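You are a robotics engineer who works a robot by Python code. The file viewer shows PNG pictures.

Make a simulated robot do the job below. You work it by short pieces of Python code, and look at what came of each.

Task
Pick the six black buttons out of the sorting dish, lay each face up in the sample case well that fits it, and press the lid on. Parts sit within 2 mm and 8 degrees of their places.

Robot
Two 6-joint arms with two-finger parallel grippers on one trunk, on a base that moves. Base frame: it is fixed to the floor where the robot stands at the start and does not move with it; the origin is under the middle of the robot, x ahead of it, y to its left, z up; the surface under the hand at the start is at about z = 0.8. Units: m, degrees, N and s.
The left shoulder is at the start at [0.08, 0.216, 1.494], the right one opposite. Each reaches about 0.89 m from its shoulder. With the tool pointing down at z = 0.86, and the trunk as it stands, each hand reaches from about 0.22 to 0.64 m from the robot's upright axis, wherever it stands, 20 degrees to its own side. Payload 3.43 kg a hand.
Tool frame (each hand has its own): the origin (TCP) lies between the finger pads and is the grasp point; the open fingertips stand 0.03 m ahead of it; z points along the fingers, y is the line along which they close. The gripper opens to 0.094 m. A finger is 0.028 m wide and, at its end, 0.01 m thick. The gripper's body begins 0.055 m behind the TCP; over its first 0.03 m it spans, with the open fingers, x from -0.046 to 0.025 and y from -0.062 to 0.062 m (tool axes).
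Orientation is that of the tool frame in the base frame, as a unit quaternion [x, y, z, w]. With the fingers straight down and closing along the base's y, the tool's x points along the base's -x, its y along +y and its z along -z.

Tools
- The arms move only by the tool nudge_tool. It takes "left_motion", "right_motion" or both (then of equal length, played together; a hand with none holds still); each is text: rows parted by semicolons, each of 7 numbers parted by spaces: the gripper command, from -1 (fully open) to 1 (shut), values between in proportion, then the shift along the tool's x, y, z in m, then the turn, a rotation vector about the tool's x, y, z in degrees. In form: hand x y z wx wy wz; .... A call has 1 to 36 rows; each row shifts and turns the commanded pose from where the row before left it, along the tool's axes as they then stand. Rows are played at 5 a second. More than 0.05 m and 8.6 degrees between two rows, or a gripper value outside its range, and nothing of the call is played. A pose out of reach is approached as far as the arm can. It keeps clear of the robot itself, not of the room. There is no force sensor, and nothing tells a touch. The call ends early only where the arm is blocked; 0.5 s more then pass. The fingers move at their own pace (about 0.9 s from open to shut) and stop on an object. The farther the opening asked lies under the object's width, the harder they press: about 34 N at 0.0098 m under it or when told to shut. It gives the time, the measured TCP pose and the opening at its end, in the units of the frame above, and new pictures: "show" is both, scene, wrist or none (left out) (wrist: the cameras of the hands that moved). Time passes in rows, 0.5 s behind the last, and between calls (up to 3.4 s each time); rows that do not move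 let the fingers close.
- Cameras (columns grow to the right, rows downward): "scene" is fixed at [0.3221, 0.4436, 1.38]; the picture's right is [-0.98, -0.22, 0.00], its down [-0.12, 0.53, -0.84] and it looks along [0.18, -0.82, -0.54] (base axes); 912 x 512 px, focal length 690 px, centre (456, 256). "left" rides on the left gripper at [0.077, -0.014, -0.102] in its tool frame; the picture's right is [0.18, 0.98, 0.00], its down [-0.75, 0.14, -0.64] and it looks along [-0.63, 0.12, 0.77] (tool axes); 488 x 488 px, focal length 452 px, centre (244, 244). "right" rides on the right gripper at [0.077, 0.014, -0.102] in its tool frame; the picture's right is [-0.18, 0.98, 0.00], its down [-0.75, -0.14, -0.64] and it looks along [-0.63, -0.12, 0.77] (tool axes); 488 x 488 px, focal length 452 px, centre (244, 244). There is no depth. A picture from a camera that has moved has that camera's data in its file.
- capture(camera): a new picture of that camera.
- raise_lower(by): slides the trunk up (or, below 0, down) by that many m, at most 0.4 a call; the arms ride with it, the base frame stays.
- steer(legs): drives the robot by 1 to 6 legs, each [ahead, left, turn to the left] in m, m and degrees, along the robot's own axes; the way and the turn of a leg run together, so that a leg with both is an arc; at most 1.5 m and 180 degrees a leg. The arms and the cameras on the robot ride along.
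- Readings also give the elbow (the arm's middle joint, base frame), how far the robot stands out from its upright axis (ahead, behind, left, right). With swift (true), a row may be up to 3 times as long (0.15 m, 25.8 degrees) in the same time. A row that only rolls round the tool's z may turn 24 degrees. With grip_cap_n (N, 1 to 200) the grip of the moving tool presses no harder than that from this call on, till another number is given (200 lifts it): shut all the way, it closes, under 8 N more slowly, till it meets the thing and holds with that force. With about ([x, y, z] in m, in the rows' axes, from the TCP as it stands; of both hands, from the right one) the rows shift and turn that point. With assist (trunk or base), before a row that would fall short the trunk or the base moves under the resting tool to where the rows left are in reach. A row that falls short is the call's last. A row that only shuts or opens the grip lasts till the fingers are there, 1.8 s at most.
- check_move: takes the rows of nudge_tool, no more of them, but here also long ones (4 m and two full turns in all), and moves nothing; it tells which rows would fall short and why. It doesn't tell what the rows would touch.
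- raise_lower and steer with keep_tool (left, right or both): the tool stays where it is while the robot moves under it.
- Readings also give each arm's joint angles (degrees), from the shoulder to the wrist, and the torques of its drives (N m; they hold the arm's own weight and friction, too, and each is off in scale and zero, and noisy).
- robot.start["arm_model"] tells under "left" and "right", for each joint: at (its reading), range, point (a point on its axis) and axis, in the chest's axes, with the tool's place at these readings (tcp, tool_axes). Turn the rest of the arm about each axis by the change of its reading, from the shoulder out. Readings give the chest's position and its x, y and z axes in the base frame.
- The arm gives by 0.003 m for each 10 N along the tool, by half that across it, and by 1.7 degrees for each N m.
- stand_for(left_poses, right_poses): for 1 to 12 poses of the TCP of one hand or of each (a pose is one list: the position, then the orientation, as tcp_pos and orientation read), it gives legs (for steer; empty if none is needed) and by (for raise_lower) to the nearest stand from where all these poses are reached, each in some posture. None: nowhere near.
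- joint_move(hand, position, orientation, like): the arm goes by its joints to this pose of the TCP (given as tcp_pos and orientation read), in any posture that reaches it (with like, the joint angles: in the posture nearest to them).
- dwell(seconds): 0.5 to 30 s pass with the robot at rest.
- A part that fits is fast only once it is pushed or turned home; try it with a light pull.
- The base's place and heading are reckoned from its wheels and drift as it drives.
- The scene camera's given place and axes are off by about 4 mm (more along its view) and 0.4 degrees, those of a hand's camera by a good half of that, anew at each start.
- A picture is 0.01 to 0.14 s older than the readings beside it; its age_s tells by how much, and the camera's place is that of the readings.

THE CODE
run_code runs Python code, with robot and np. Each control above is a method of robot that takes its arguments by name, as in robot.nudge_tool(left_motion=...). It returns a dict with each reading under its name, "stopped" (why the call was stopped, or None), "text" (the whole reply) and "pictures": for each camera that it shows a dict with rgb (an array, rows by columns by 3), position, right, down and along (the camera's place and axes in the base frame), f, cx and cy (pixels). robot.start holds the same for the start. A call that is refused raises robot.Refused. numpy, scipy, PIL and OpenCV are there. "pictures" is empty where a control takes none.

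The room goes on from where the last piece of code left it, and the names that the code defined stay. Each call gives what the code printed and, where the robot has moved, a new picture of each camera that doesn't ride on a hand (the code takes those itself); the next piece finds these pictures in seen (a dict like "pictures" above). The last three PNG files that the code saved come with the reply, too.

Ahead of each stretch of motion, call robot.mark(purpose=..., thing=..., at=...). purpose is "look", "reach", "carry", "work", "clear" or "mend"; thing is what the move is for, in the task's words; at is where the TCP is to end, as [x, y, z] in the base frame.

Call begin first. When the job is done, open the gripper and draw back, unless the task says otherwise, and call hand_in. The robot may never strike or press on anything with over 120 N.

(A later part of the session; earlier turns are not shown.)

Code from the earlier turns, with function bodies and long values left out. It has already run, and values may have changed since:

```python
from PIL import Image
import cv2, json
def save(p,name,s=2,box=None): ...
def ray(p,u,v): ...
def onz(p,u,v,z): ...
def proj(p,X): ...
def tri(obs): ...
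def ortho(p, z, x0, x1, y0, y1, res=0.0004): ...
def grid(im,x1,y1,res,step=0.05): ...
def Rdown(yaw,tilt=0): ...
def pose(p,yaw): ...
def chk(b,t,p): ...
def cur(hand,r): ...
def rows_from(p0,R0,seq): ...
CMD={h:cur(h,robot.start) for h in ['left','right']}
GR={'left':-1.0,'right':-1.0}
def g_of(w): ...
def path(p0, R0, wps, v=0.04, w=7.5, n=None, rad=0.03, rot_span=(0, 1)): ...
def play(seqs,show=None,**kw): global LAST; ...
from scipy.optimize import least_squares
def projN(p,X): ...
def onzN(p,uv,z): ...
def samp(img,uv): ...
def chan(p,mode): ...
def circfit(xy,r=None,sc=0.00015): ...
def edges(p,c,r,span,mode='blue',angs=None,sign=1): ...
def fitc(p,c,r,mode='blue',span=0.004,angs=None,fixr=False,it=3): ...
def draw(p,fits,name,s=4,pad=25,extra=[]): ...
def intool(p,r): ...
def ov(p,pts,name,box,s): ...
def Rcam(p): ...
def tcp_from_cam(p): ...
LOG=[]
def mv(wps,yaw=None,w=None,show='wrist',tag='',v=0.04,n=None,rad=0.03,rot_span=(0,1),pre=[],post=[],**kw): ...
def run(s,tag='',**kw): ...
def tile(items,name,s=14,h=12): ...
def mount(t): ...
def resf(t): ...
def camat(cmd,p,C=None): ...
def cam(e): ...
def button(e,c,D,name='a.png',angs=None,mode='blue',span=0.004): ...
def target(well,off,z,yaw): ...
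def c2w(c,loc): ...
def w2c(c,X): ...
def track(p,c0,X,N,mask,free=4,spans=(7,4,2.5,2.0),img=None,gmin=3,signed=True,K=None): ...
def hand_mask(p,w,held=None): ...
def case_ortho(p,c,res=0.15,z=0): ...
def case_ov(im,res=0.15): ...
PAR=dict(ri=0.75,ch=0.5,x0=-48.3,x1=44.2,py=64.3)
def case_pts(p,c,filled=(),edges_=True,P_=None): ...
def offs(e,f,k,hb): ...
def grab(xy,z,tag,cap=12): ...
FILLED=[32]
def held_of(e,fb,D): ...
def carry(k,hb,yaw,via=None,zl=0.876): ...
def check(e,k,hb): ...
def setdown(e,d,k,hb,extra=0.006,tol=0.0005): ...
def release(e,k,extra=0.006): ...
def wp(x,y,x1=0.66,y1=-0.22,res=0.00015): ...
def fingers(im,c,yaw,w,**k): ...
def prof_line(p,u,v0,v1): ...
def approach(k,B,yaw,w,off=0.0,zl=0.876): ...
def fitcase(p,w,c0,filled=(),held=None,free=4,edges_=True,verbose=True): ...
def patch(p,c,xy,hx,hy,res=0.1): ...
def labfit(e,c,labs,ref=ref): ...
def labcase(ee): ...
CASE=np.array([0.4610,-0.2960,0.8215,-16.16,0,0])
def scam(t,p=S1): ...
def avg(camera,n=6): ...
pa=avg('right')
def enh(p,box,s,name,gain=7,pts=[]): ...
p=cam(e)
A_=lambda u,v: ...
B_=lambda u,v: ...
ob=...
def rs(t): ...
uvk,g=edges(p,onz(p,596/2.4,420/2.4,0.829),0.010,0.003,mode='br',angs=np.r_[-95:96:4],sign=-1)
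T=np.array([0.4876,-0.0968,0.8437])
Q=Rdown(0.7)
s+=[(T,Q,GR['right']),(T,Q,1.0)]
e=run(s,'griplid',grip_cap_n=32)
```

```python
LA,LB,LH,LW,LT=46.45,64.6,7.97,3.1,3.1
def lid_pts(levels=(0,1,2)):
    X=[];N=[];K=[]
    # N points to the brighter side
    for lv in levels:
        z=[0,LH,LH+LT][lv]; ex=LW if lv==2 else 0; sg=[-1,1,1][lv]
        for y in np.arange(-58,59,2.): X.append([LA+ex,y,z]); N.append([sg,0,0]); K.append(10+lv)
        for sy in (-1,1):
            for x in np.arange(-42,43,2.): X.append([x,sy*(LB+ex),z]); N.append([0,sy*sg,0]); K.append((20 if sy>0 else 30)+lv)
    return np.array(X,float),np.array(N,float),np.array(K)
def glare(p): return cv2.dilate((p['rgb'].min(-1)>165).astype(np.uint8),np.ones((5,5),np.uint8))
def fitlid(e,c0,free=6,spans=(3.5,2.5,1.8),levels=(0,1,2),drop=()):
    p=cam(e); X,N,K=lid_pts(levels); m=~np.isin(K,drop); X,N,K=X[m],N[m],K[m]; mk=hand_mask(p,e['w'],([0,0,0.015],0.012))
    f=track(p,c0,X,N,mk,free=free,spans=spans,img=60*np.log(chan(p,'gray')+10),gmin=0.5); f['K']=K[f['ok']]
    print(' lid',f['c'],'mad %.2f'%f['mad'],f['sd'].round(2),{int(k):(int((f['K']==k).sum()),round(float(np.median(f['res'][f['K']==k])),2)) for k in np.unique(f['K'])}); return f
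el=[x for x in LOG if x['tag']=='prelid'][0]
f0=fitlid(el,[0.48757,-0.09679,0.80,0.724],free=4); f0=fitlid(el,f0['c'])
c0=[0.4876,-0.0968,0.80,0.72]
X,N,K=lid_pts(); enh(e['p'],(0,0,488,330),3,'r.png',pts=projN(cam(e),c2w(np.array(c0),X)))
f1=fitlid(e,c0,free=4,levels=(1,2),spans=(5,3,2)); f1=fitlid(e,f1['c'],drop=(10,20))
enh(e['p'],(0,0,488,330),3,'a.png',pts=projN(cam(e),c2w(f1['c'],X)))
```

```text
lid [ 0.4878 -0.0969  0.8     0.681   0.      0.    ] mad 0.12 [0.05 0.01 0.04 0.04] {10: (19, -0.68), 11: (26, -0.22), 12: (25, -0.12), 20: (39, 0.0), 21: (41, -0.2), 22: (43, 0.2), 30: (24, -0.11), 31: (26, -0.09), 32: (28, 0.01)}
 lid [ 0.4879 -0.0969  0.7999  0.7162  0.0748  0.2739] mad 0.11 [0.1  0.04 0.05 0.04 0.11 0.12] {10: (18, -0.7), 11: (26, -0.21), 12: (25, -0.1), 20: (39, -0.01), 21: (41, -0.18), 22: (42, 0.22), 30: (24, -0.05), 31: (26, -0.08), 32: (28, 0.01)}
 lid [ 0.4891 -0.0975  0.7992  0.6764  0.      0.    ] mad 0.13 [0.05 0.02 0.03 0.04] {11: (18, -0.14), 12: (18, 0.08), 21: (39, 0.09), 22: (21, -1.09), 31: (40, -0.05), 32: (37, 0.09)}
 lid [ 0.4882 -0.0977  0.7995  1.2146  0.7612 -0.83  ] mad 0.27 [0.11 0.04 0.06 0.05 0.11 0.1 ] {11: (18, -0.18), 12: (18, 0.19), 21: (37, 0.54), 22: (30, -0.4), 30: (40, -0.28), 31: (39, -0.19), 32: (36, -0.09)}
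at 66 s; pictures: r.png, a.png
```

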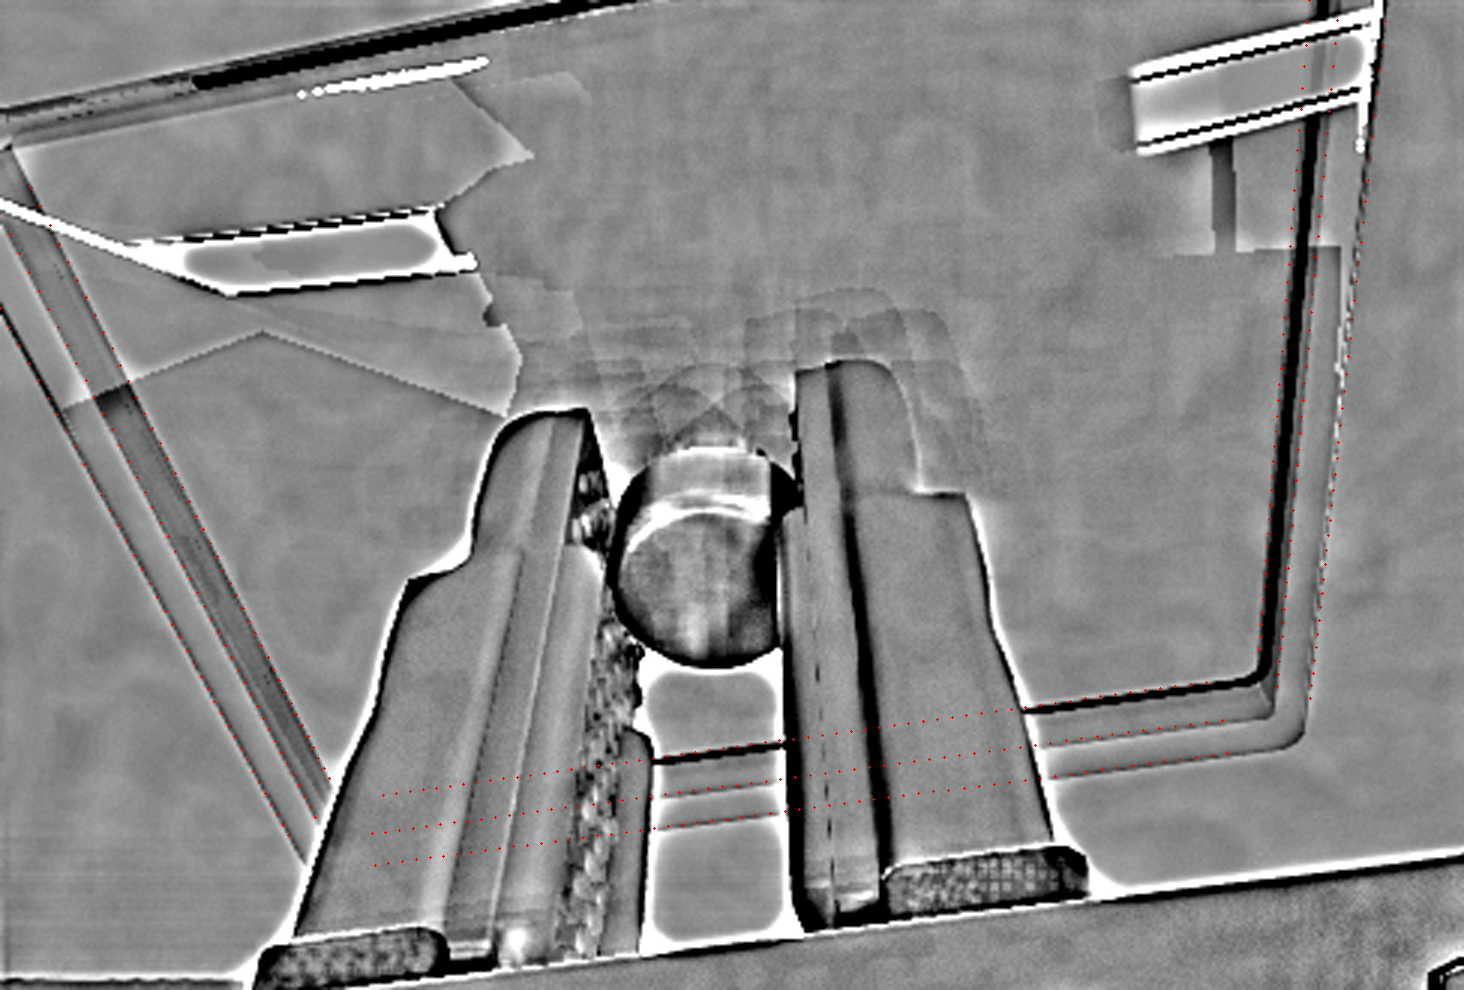

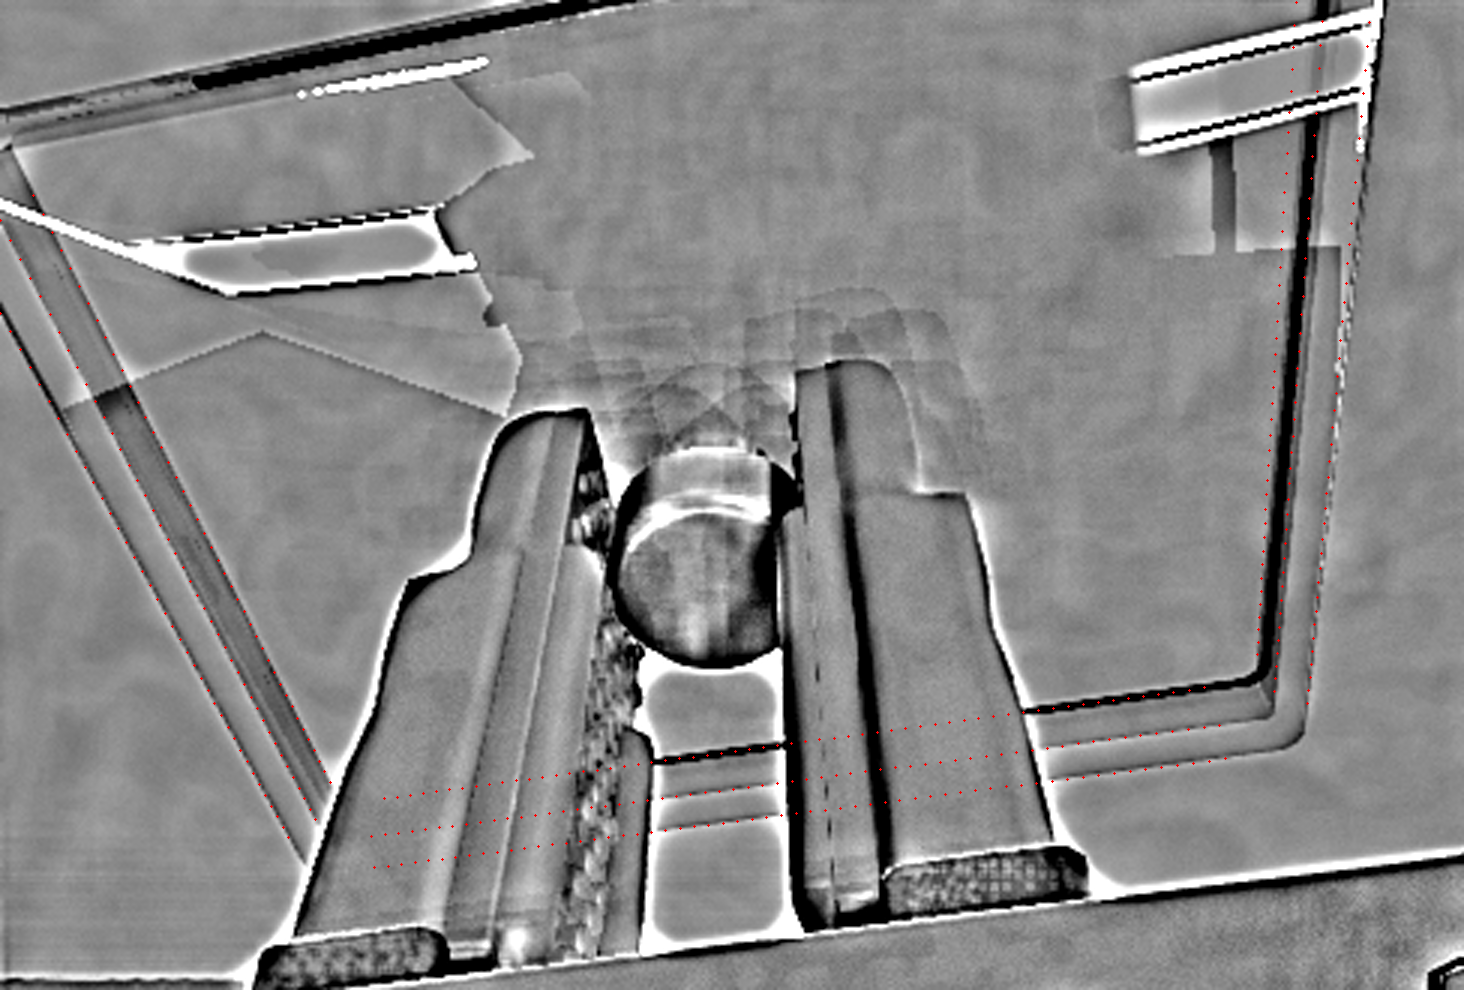

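```python
PC=c2w(CASE,[-2.05,0])[0]; print(PC)
T=np.array([PC[0],PC[1]+0.0003,0.8685]); t=CMD['right'][0]
robot.mark(purpose='carry',thing='lid',at=[float(T[0]),float(T[1]),0.860])
e=mv([[t[0],t[1],0.888],[T[0],T[1],0.888],T],-16.16,tag='overlid',v=0.028,rad=0.02,post=[1.0],rot_span=(0.15,0.85))
e['p']=avg('right'); save(e['p'],'r.png',3,(0,0,488,330)); enh(e['p'],(0,0,488,330),3,'a.png',gain=4); save(e['s'],'s.png',9,(405,250,535,360))
```

```text
[ 0.459  -0.2954  0.8215]
right n 12 stopped None pos [ 0.4596 -0.294   0.8698] err mm [0.569  1.1294 1.3   ] rot err [-0.1   0.13  0.06] w 0.0204 t 68.5
 cam tcp [ 0.4599 -0.2955  0.8697] vs cmd mm [ 0.8706 -0.3587  1.2191] [-0.34 -0.01  0.06] tq [0.03, 4.09, 0.25, 7.79, -0.05, 0.05, -0.01]
at 69 s; pictures: scene, r.png, a.png, s.png
```

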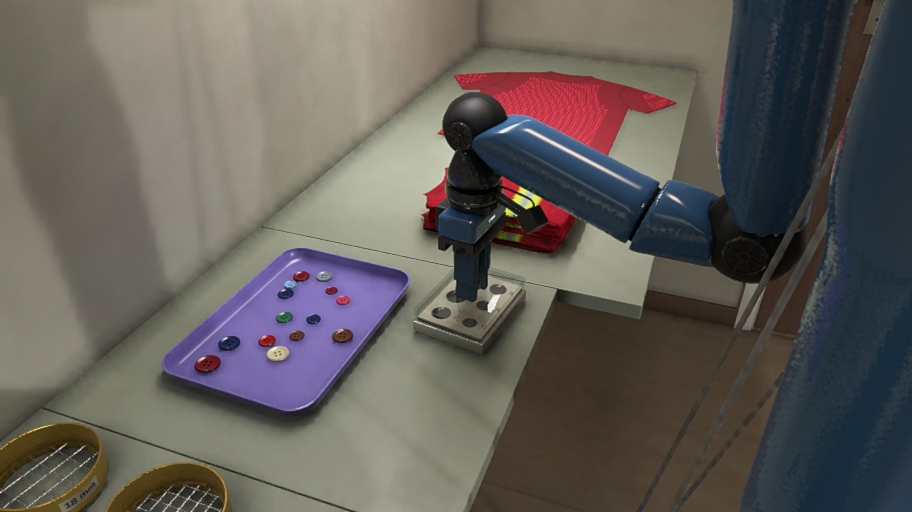

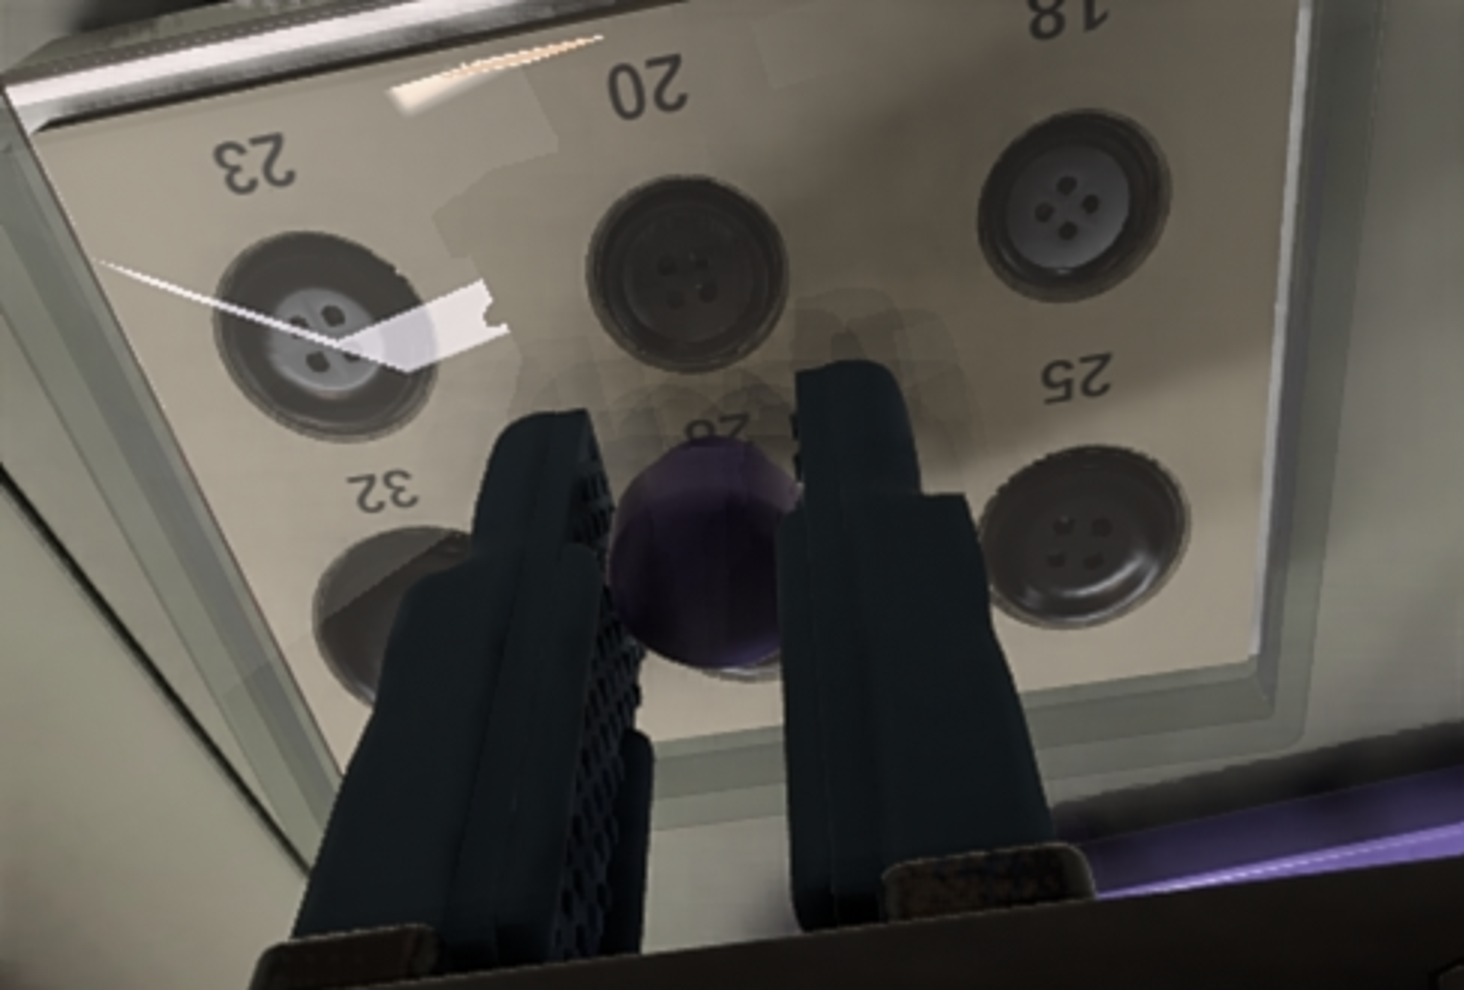

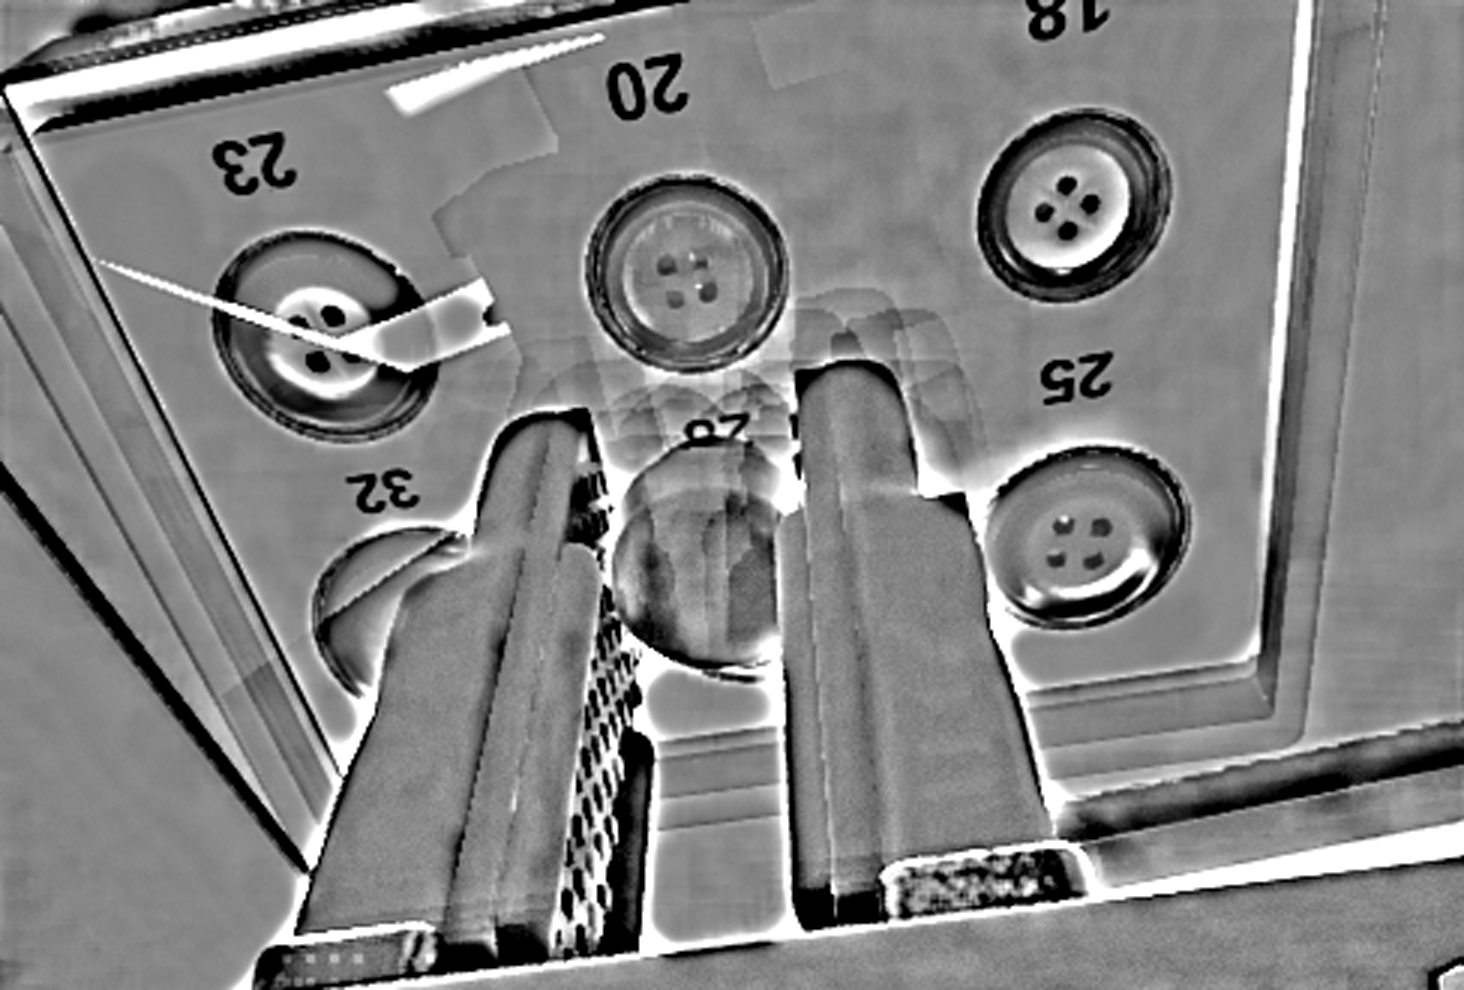

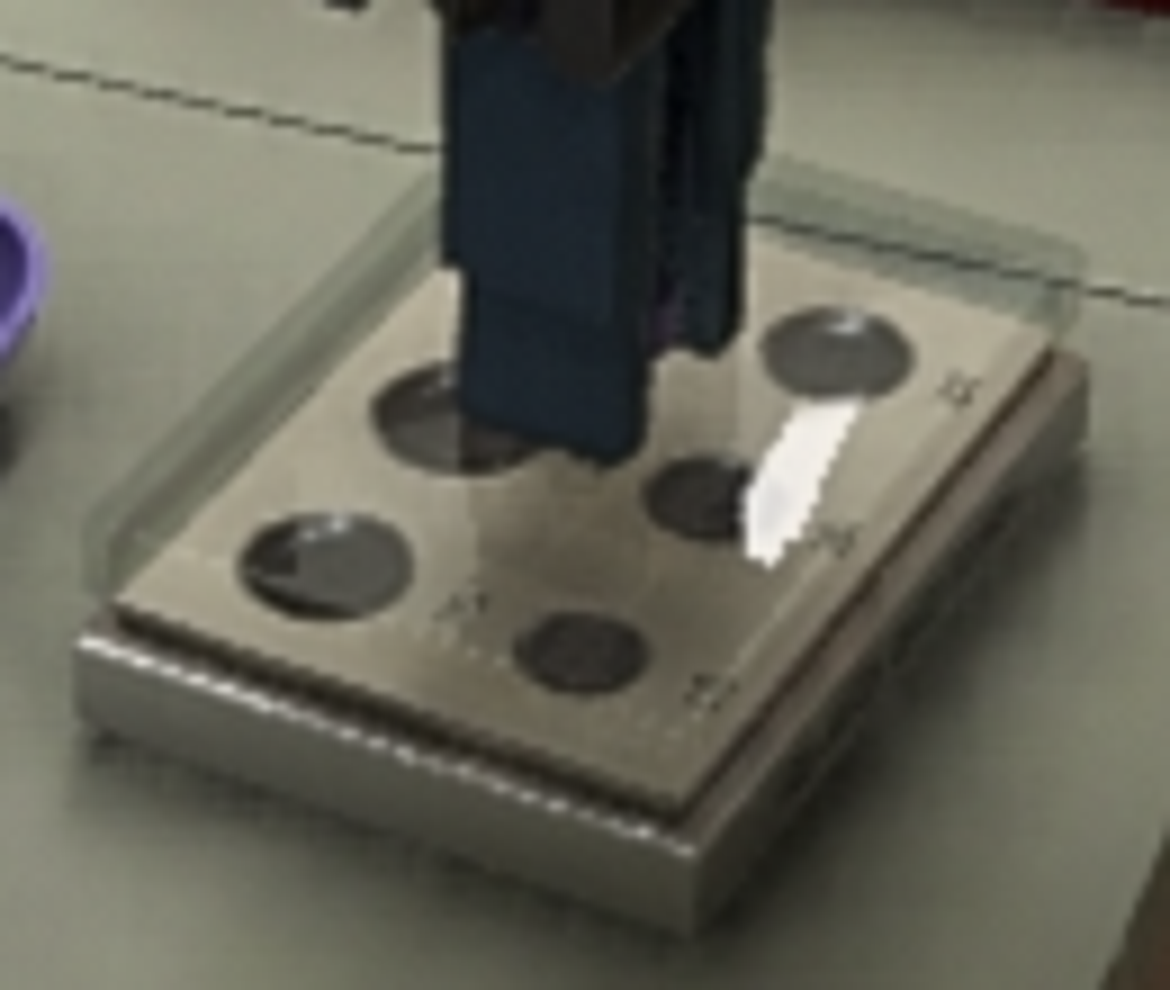

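```python
def lidcase(e,zl=0.0437,show=True):
    p=cam(e); t,Q=e['cmd']; yaw=np.degrees(np.arctan2(*(-Q.apply([1,0,0]))[1::-1]))
    c0=np.r_[t+Q.apply([0,-0.0003,zl]),yaw]
    fl=fitlid(e,c0,free=4,spans=(2.5,2,1.8),drop=(20,))
    f6=fitlid(e,fl['c'],free=6,spans=(2,1.8),drop=(20,))
    print(' lid in tool mm',Q.inv().apply(fl['c'][:3]-t)*1000)
    X,N,K=case_pts(p,CASE,FILLED); mk=hand_mask(p,e['w'],([0,0,0.015],0.012))
    m=K==1; f=track(p,CASE,np.r_[X[abs(K)==1],X[K==2]],np.r_[N[abs(K)==1],-N[K==2]],mk,free=3,spans=(4,2.5)); 
    o=labfit(e,f['c'],{20:(0,4.8),23:(0,4.8),32:(-2.2,2.2),25:(0,4.8)})
    mm=abs(K)==1; f2=track(p,f['c'],np.r_[X[mm],X[K==2]],np.r_[N[mm],-N[K==2]],mk,free=4,spans=(2,)); uv=f2['uv']; KK=np.r_[K[mm],K[K==2]][f2['ok']]
    def rs(t_):
        c=f['c']+np.r_[t_[:3]*1e-3,t_[3],0,0]; q=np.array([w2c(c,x) for x in onzN(p,uv,c[2])])
        r1=np.where(KK==-1,q[:,0]-PAR['x0'],np.where(KK==1,q[:,0]-PAR['x1'],q[:,1]-PAR['py']))*2
        return np.r_[r1*0.4,np.concatenate([projN(p,c2w(c,xy))[0]-u for xy,u in o])]
    s=least_squares(rs,np.zeros(4),loss='soft_l1',f_scale=0.3); c=f['c']+np.r_[s.x[:3]*1e-3,s.x[3],0,0]; print(' case',c,s.fun[-8:].round(2))
    pc=c2w(c,[-2.05,0])[0]; print(' plate - lid mm',((pc-fl['c'][:3])*1000).round(2),'yaw',round(c[3]-fl['c'][3],2))
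    X2,_,_=lid_pts()
    if show: enh(e['p'],(0,0,488,330),3,'a.png',gain=4,pts=np.r_[projN(p,c2w(fl['c'],X2)),projN(p,c2w(c,X))])
    return fl['c'],c,pc
cl,cc,pc=lidcase(e)
uvk,g=edges(cam(e),e['cmd'][0]-[0,0,0.0147],0.0107,0.002,mode='gray',angs=np.r_[-75:25:3]-16,sign=1)
c,r_,res=circfit(onzN(cam(e),uvk,e['cmd'][0][2]-0.0147)[:,:2],r=0.0107); print('knob in tool',e['cmd'][1].inv().apply(np.r_[c,0]-e['cmd'][0]*[1,1,0])*1000,np.median(abs(res)))
```

```text
lid [  0.4594  -0.2953   0.8249 -16.2476   0.       0.    ] mad 0.30 [0.05 0.02 0.03 0.03] {10: (21, -0.8), 11: (18, -0.51), 12: (18, -0.11), 21: (39, -0.19), 22: (39, 0.3), 30: (41, -0.31), 31: (39, -0.29), 32: (36, 0.01)}
 lid [  0.4595  -0.2953   0.825  -16.2711   0.1355   0.194 ] mad 0.29 [0.1  0.03 0.04 0.03 0.1  0.07] {10: (21, -0.8), 11: (18, -0.51), 12: (18, -0.15), 21: (38, -0.21), 22: (39, 0.19), 30: (41, -0.3), 31: (39, -0.29), 32: (36, -0.1)}
 lid in tool mm [-0.3995 -0.0506 43.5532]
  label 20 [ 0.  -0.1] 0.99
  label 23 [ 0.  -0.1] 0.98
  label 32 [-0.1  0. ] 0.69
  label 25 [ 0.1 -0.1] 0.98
 case [  0.4611  -0.2955   0.8215 -16.296    0.       0.    ] [ 0.13 -0.06  0.12 -0.05 -0.05  0.24  0.13 -0.32]
 plate - lid mm [-0.22  0.37 -3.44] yaw -0.05
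knob in tool [-0.6011  0.3643  0.    ] 0.00015701031587677262
at 69 s; pictures: a.png
```

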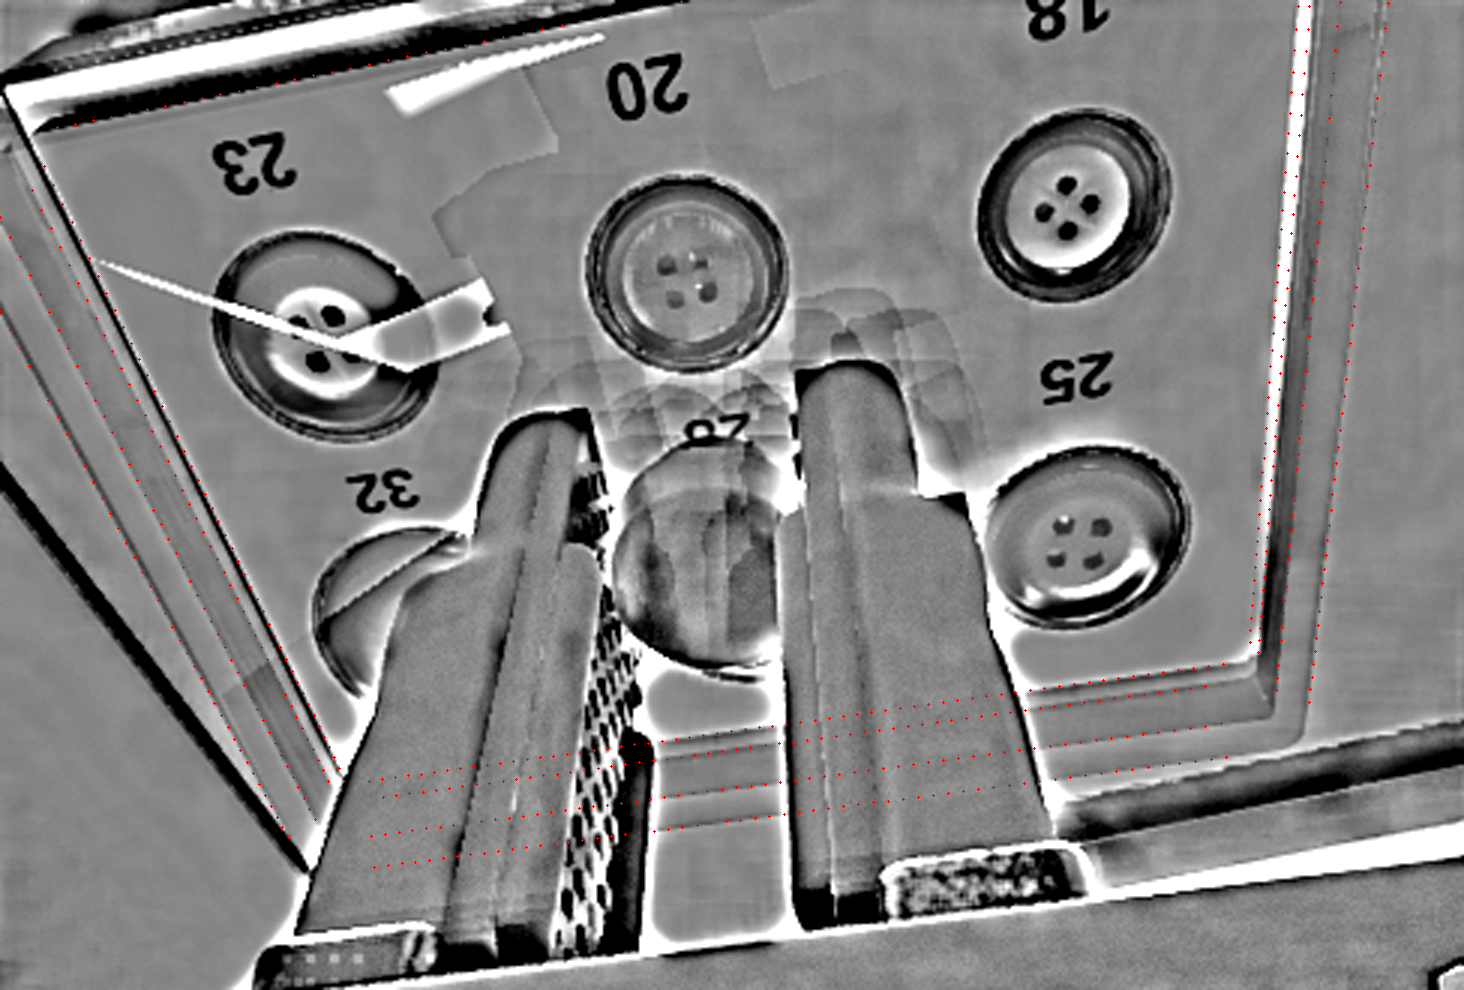

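```python
robot.mark(purpose='work',thing='lid',at=[0.459,-0.2948,0.860])
e=mv([CMD['right'][0]+[-0.0001,0.0003,-0.0056]],tag='lidin',n=4)
e['p']=avg('right'); cl,cc,pc=lidcase(e); save(e['p'],'r.png',3,(0,0,488,330)); save(e['s'],'s.png',9,(405,250,535,360))
```

```text
right n 4 stopped None pos [ 0.4575 -0.2943  0.8647] err mm [-1.431   0.5294  1.8   ] rot err [-0.1   0.13  0.06] w 0.0204 t 69.7
 cam tcp [ 0.4599 -0.2938  0.8639] vs cmd mm [0.9819 1.0621 0.9835] [-0.2  -0.05  0.12] tq [0.51, 3.36, 0.2, 7.27, -0.01, 0.1, -0.07]
 lid [  0.4593  -0.2951   0.8195 -16.2305   0.       0.    ] mad 0.31 [0.05 0.02 0.03 0.04] {11: (18, -0.16), 12: (18, 0.14), 21: (28, -0.43), 22: (38, 0.22), 30: (41, 1.09), 31: (39, 0.12), 32: (36, 0.36)}
 lid [  0.4597  -0.295    0.8194 -16.3026  -0.1938   0.3433] mad 0.30 [0.09 0.03 0.04 0.04 0.1  0.08] {11: (18, -0.19), 12: (17, 0.2), 21: (27, -0.32), 22: (38, 0.09), 30: (41, 1.06), 31: (39, 0.13), 32: (36, 0.33)}
 lid in tool mm [-0.4629 -0.1218 43.4044]
  label 20 [0.1 0.1] 0.99
  label 23 [0.  0.2] 0.98
  label 32 [-0.2  0.2] 0.68
  label 25 [ 0.2 -0.1] 0.98
 case [  0.4615  -0.2955   0.8211 -16.2874   0.       0.    ] [ 0.11 -0.08  0.12 -0.09 -0.05  0.19  0.07 -0.33]
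 plate - lid mm [0.2  0.13 1.63] yaw -0.06
at 70 s; pictures: scene, a.png, r.png, s.png
```

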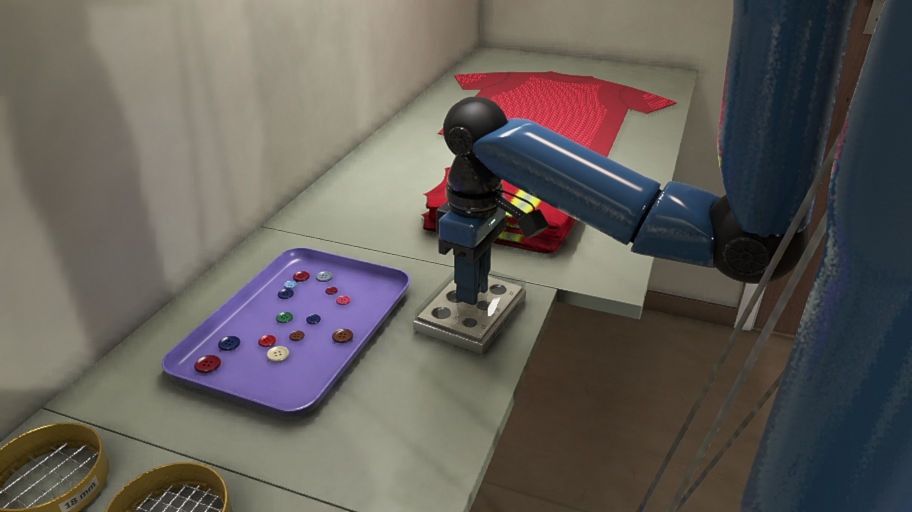

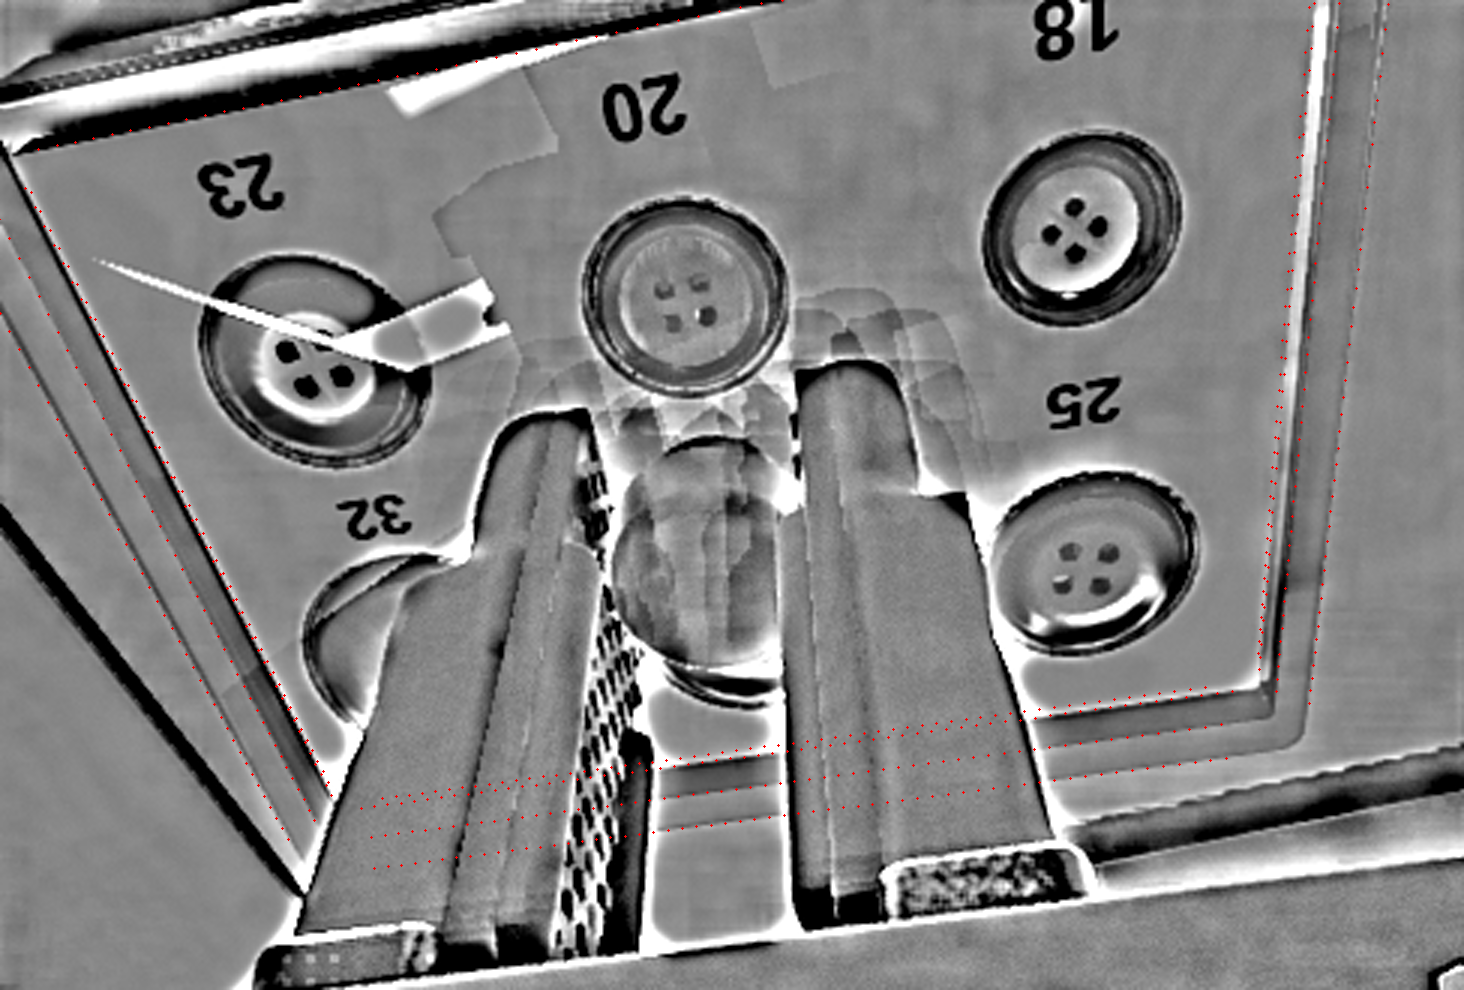

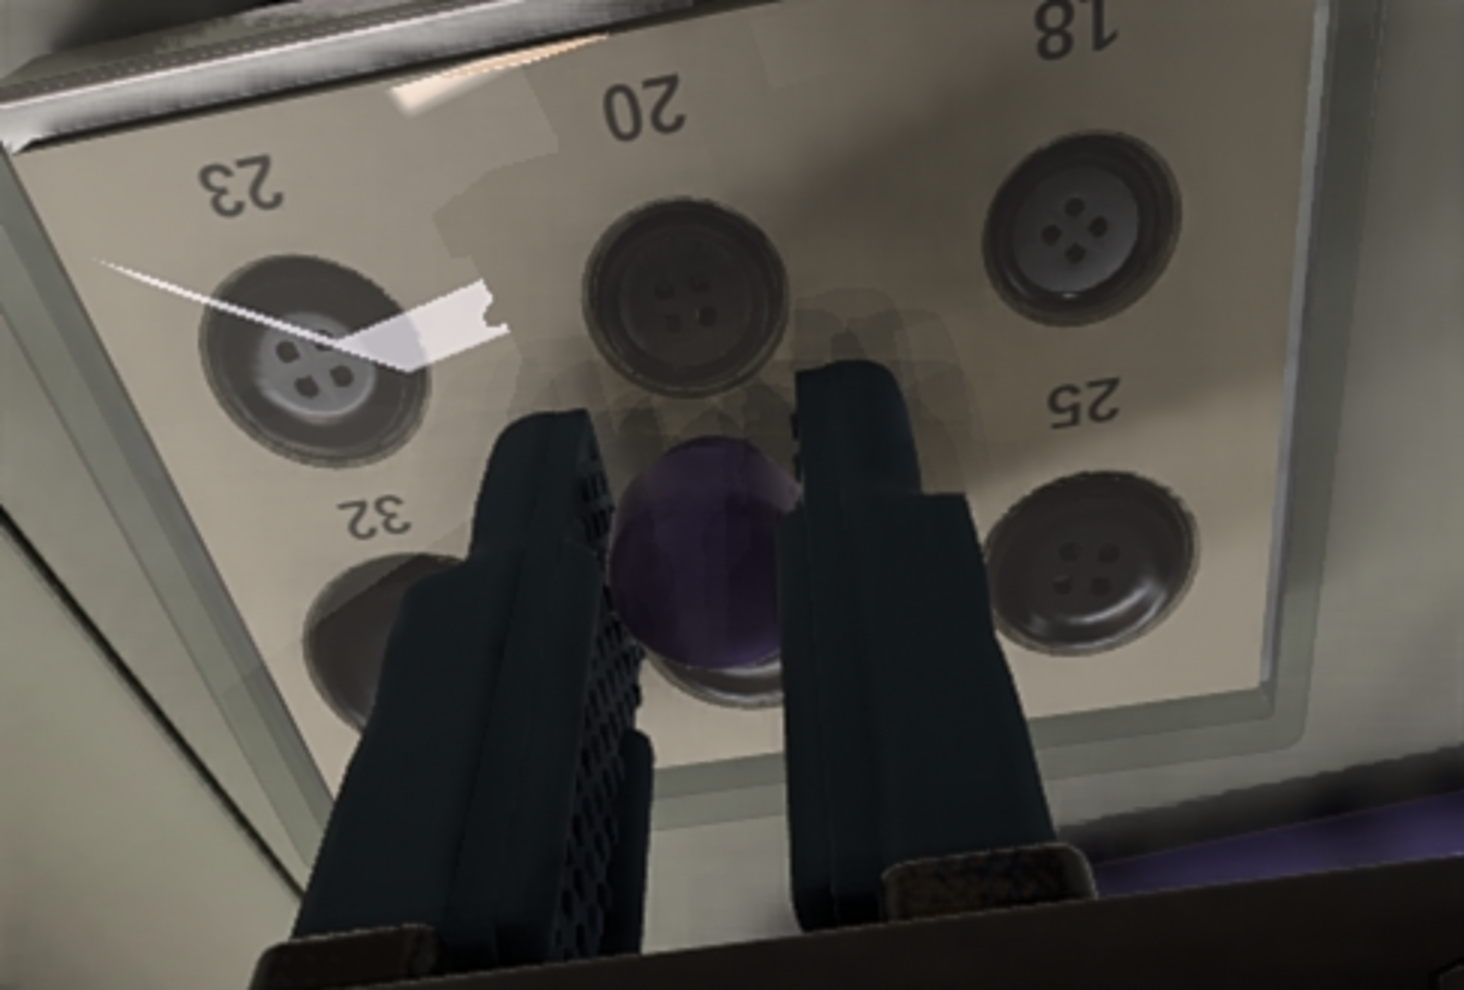

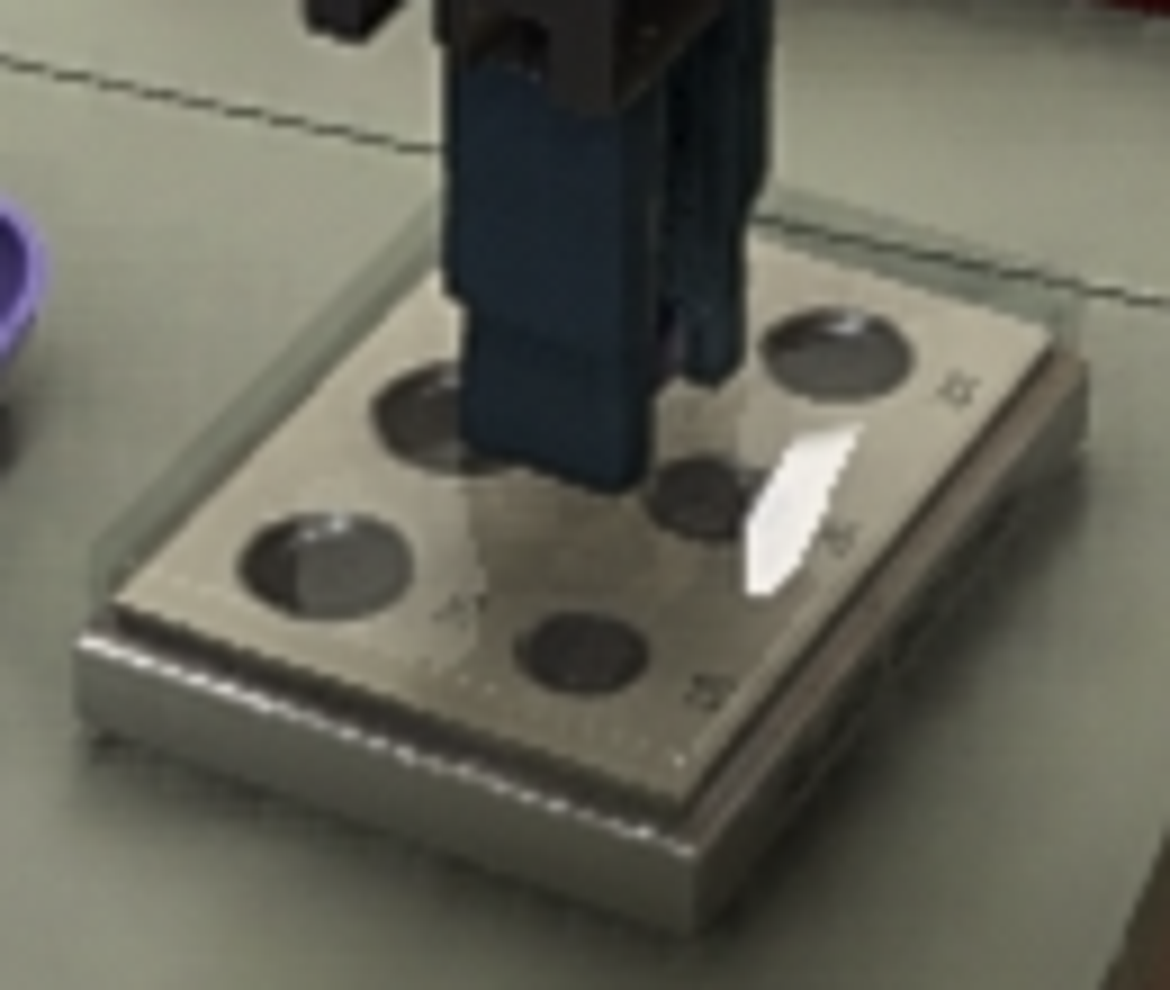

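```python
t,Q=CMD['right']
s=[(t-[0,0,dz],Q,1.0) for dz in (0.0015,0.0035,0.0055,0.0075,0.0095,0.011,0.011)]
e=run(s,'press1'); e['p']=avg('right')
def lidcase2(e,dz):
    e2=dict(e,cmd=(e['cmd'][0]+[0,0,dz],e['cmd'][1])); return lidcase(e2)
dz=(e['r']['right_tcp_pos'][2]+tcp_from_cam(e['p'])[0][2])/2-0.0007-e['cmd'][0][2]; print('give',dz)
save(e['p'],'r.png',3,(0,0,488,330)); save(e['s'],'s.png',9,(405,250,535,360))
cl,cc,pc=lidcase2(e,dz)
```

```text
right n 7 stopped None pos [ 0.4597 -0.2935  0.861 ] err mm [0.769  1.3294 9.1   ] rot err [-0.37 -0.18  0.06] w 0.0204 t 71.2
 cam tcp [ 0.4591 -0.292   0.8619] vs cmd mm [ 0.1213  2.8783 10.0265] [-0.31 -0.43  0.05] tq [-0.17, -0.66, 0.11, 0.52, 0.34, 0.44, -0.05]
give 0.008863227183899536
 lid [  0.4592  -0.295    0.8172 -16.136    0.       0.    ] mad 0.21 [0.05 0.03 0.03 0.04] {11: (18, -0.2), 12: (18, 0.2), 21: (19, -0.2), 22: (40, 0.2), 31: (39, -0.19), 32: (36, 0.2)}
 lid [  0.4594  -0.295    0.8172 -16.2235   0.1692   0.4782] mad 0.16 [0.09 0.03 0.04 0.04 0.09 0.09] {11: (18, -0.21), 12: (18, 0.19), 21: (18, -0.29), 22: (35, 0.12), 31: (39, -0.12), 32: (36, 0.11)}
 lid in tool mm [-0.2843 -0.0758 43.5335]
  label 20 [0.3 0.3] 0.99
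  label 23 [-0.1  0.5] 0.98
  label 32 [-0.4  0.4] 0.68
  label 25 [ 0.4 -0.1] 0.98
 case [  0.4612  -0.2956   0.8206 -16.1904   0.       0.    ] [ 0.14 -0.54  0.44 -0.01  0.12  0.15 -0.05 -0.64]
 plate - lid mm [ 0.05 -0.02  3.41] yaw -0.05
at 71 s; pictures: scene, r.png, s.png, a.png
```

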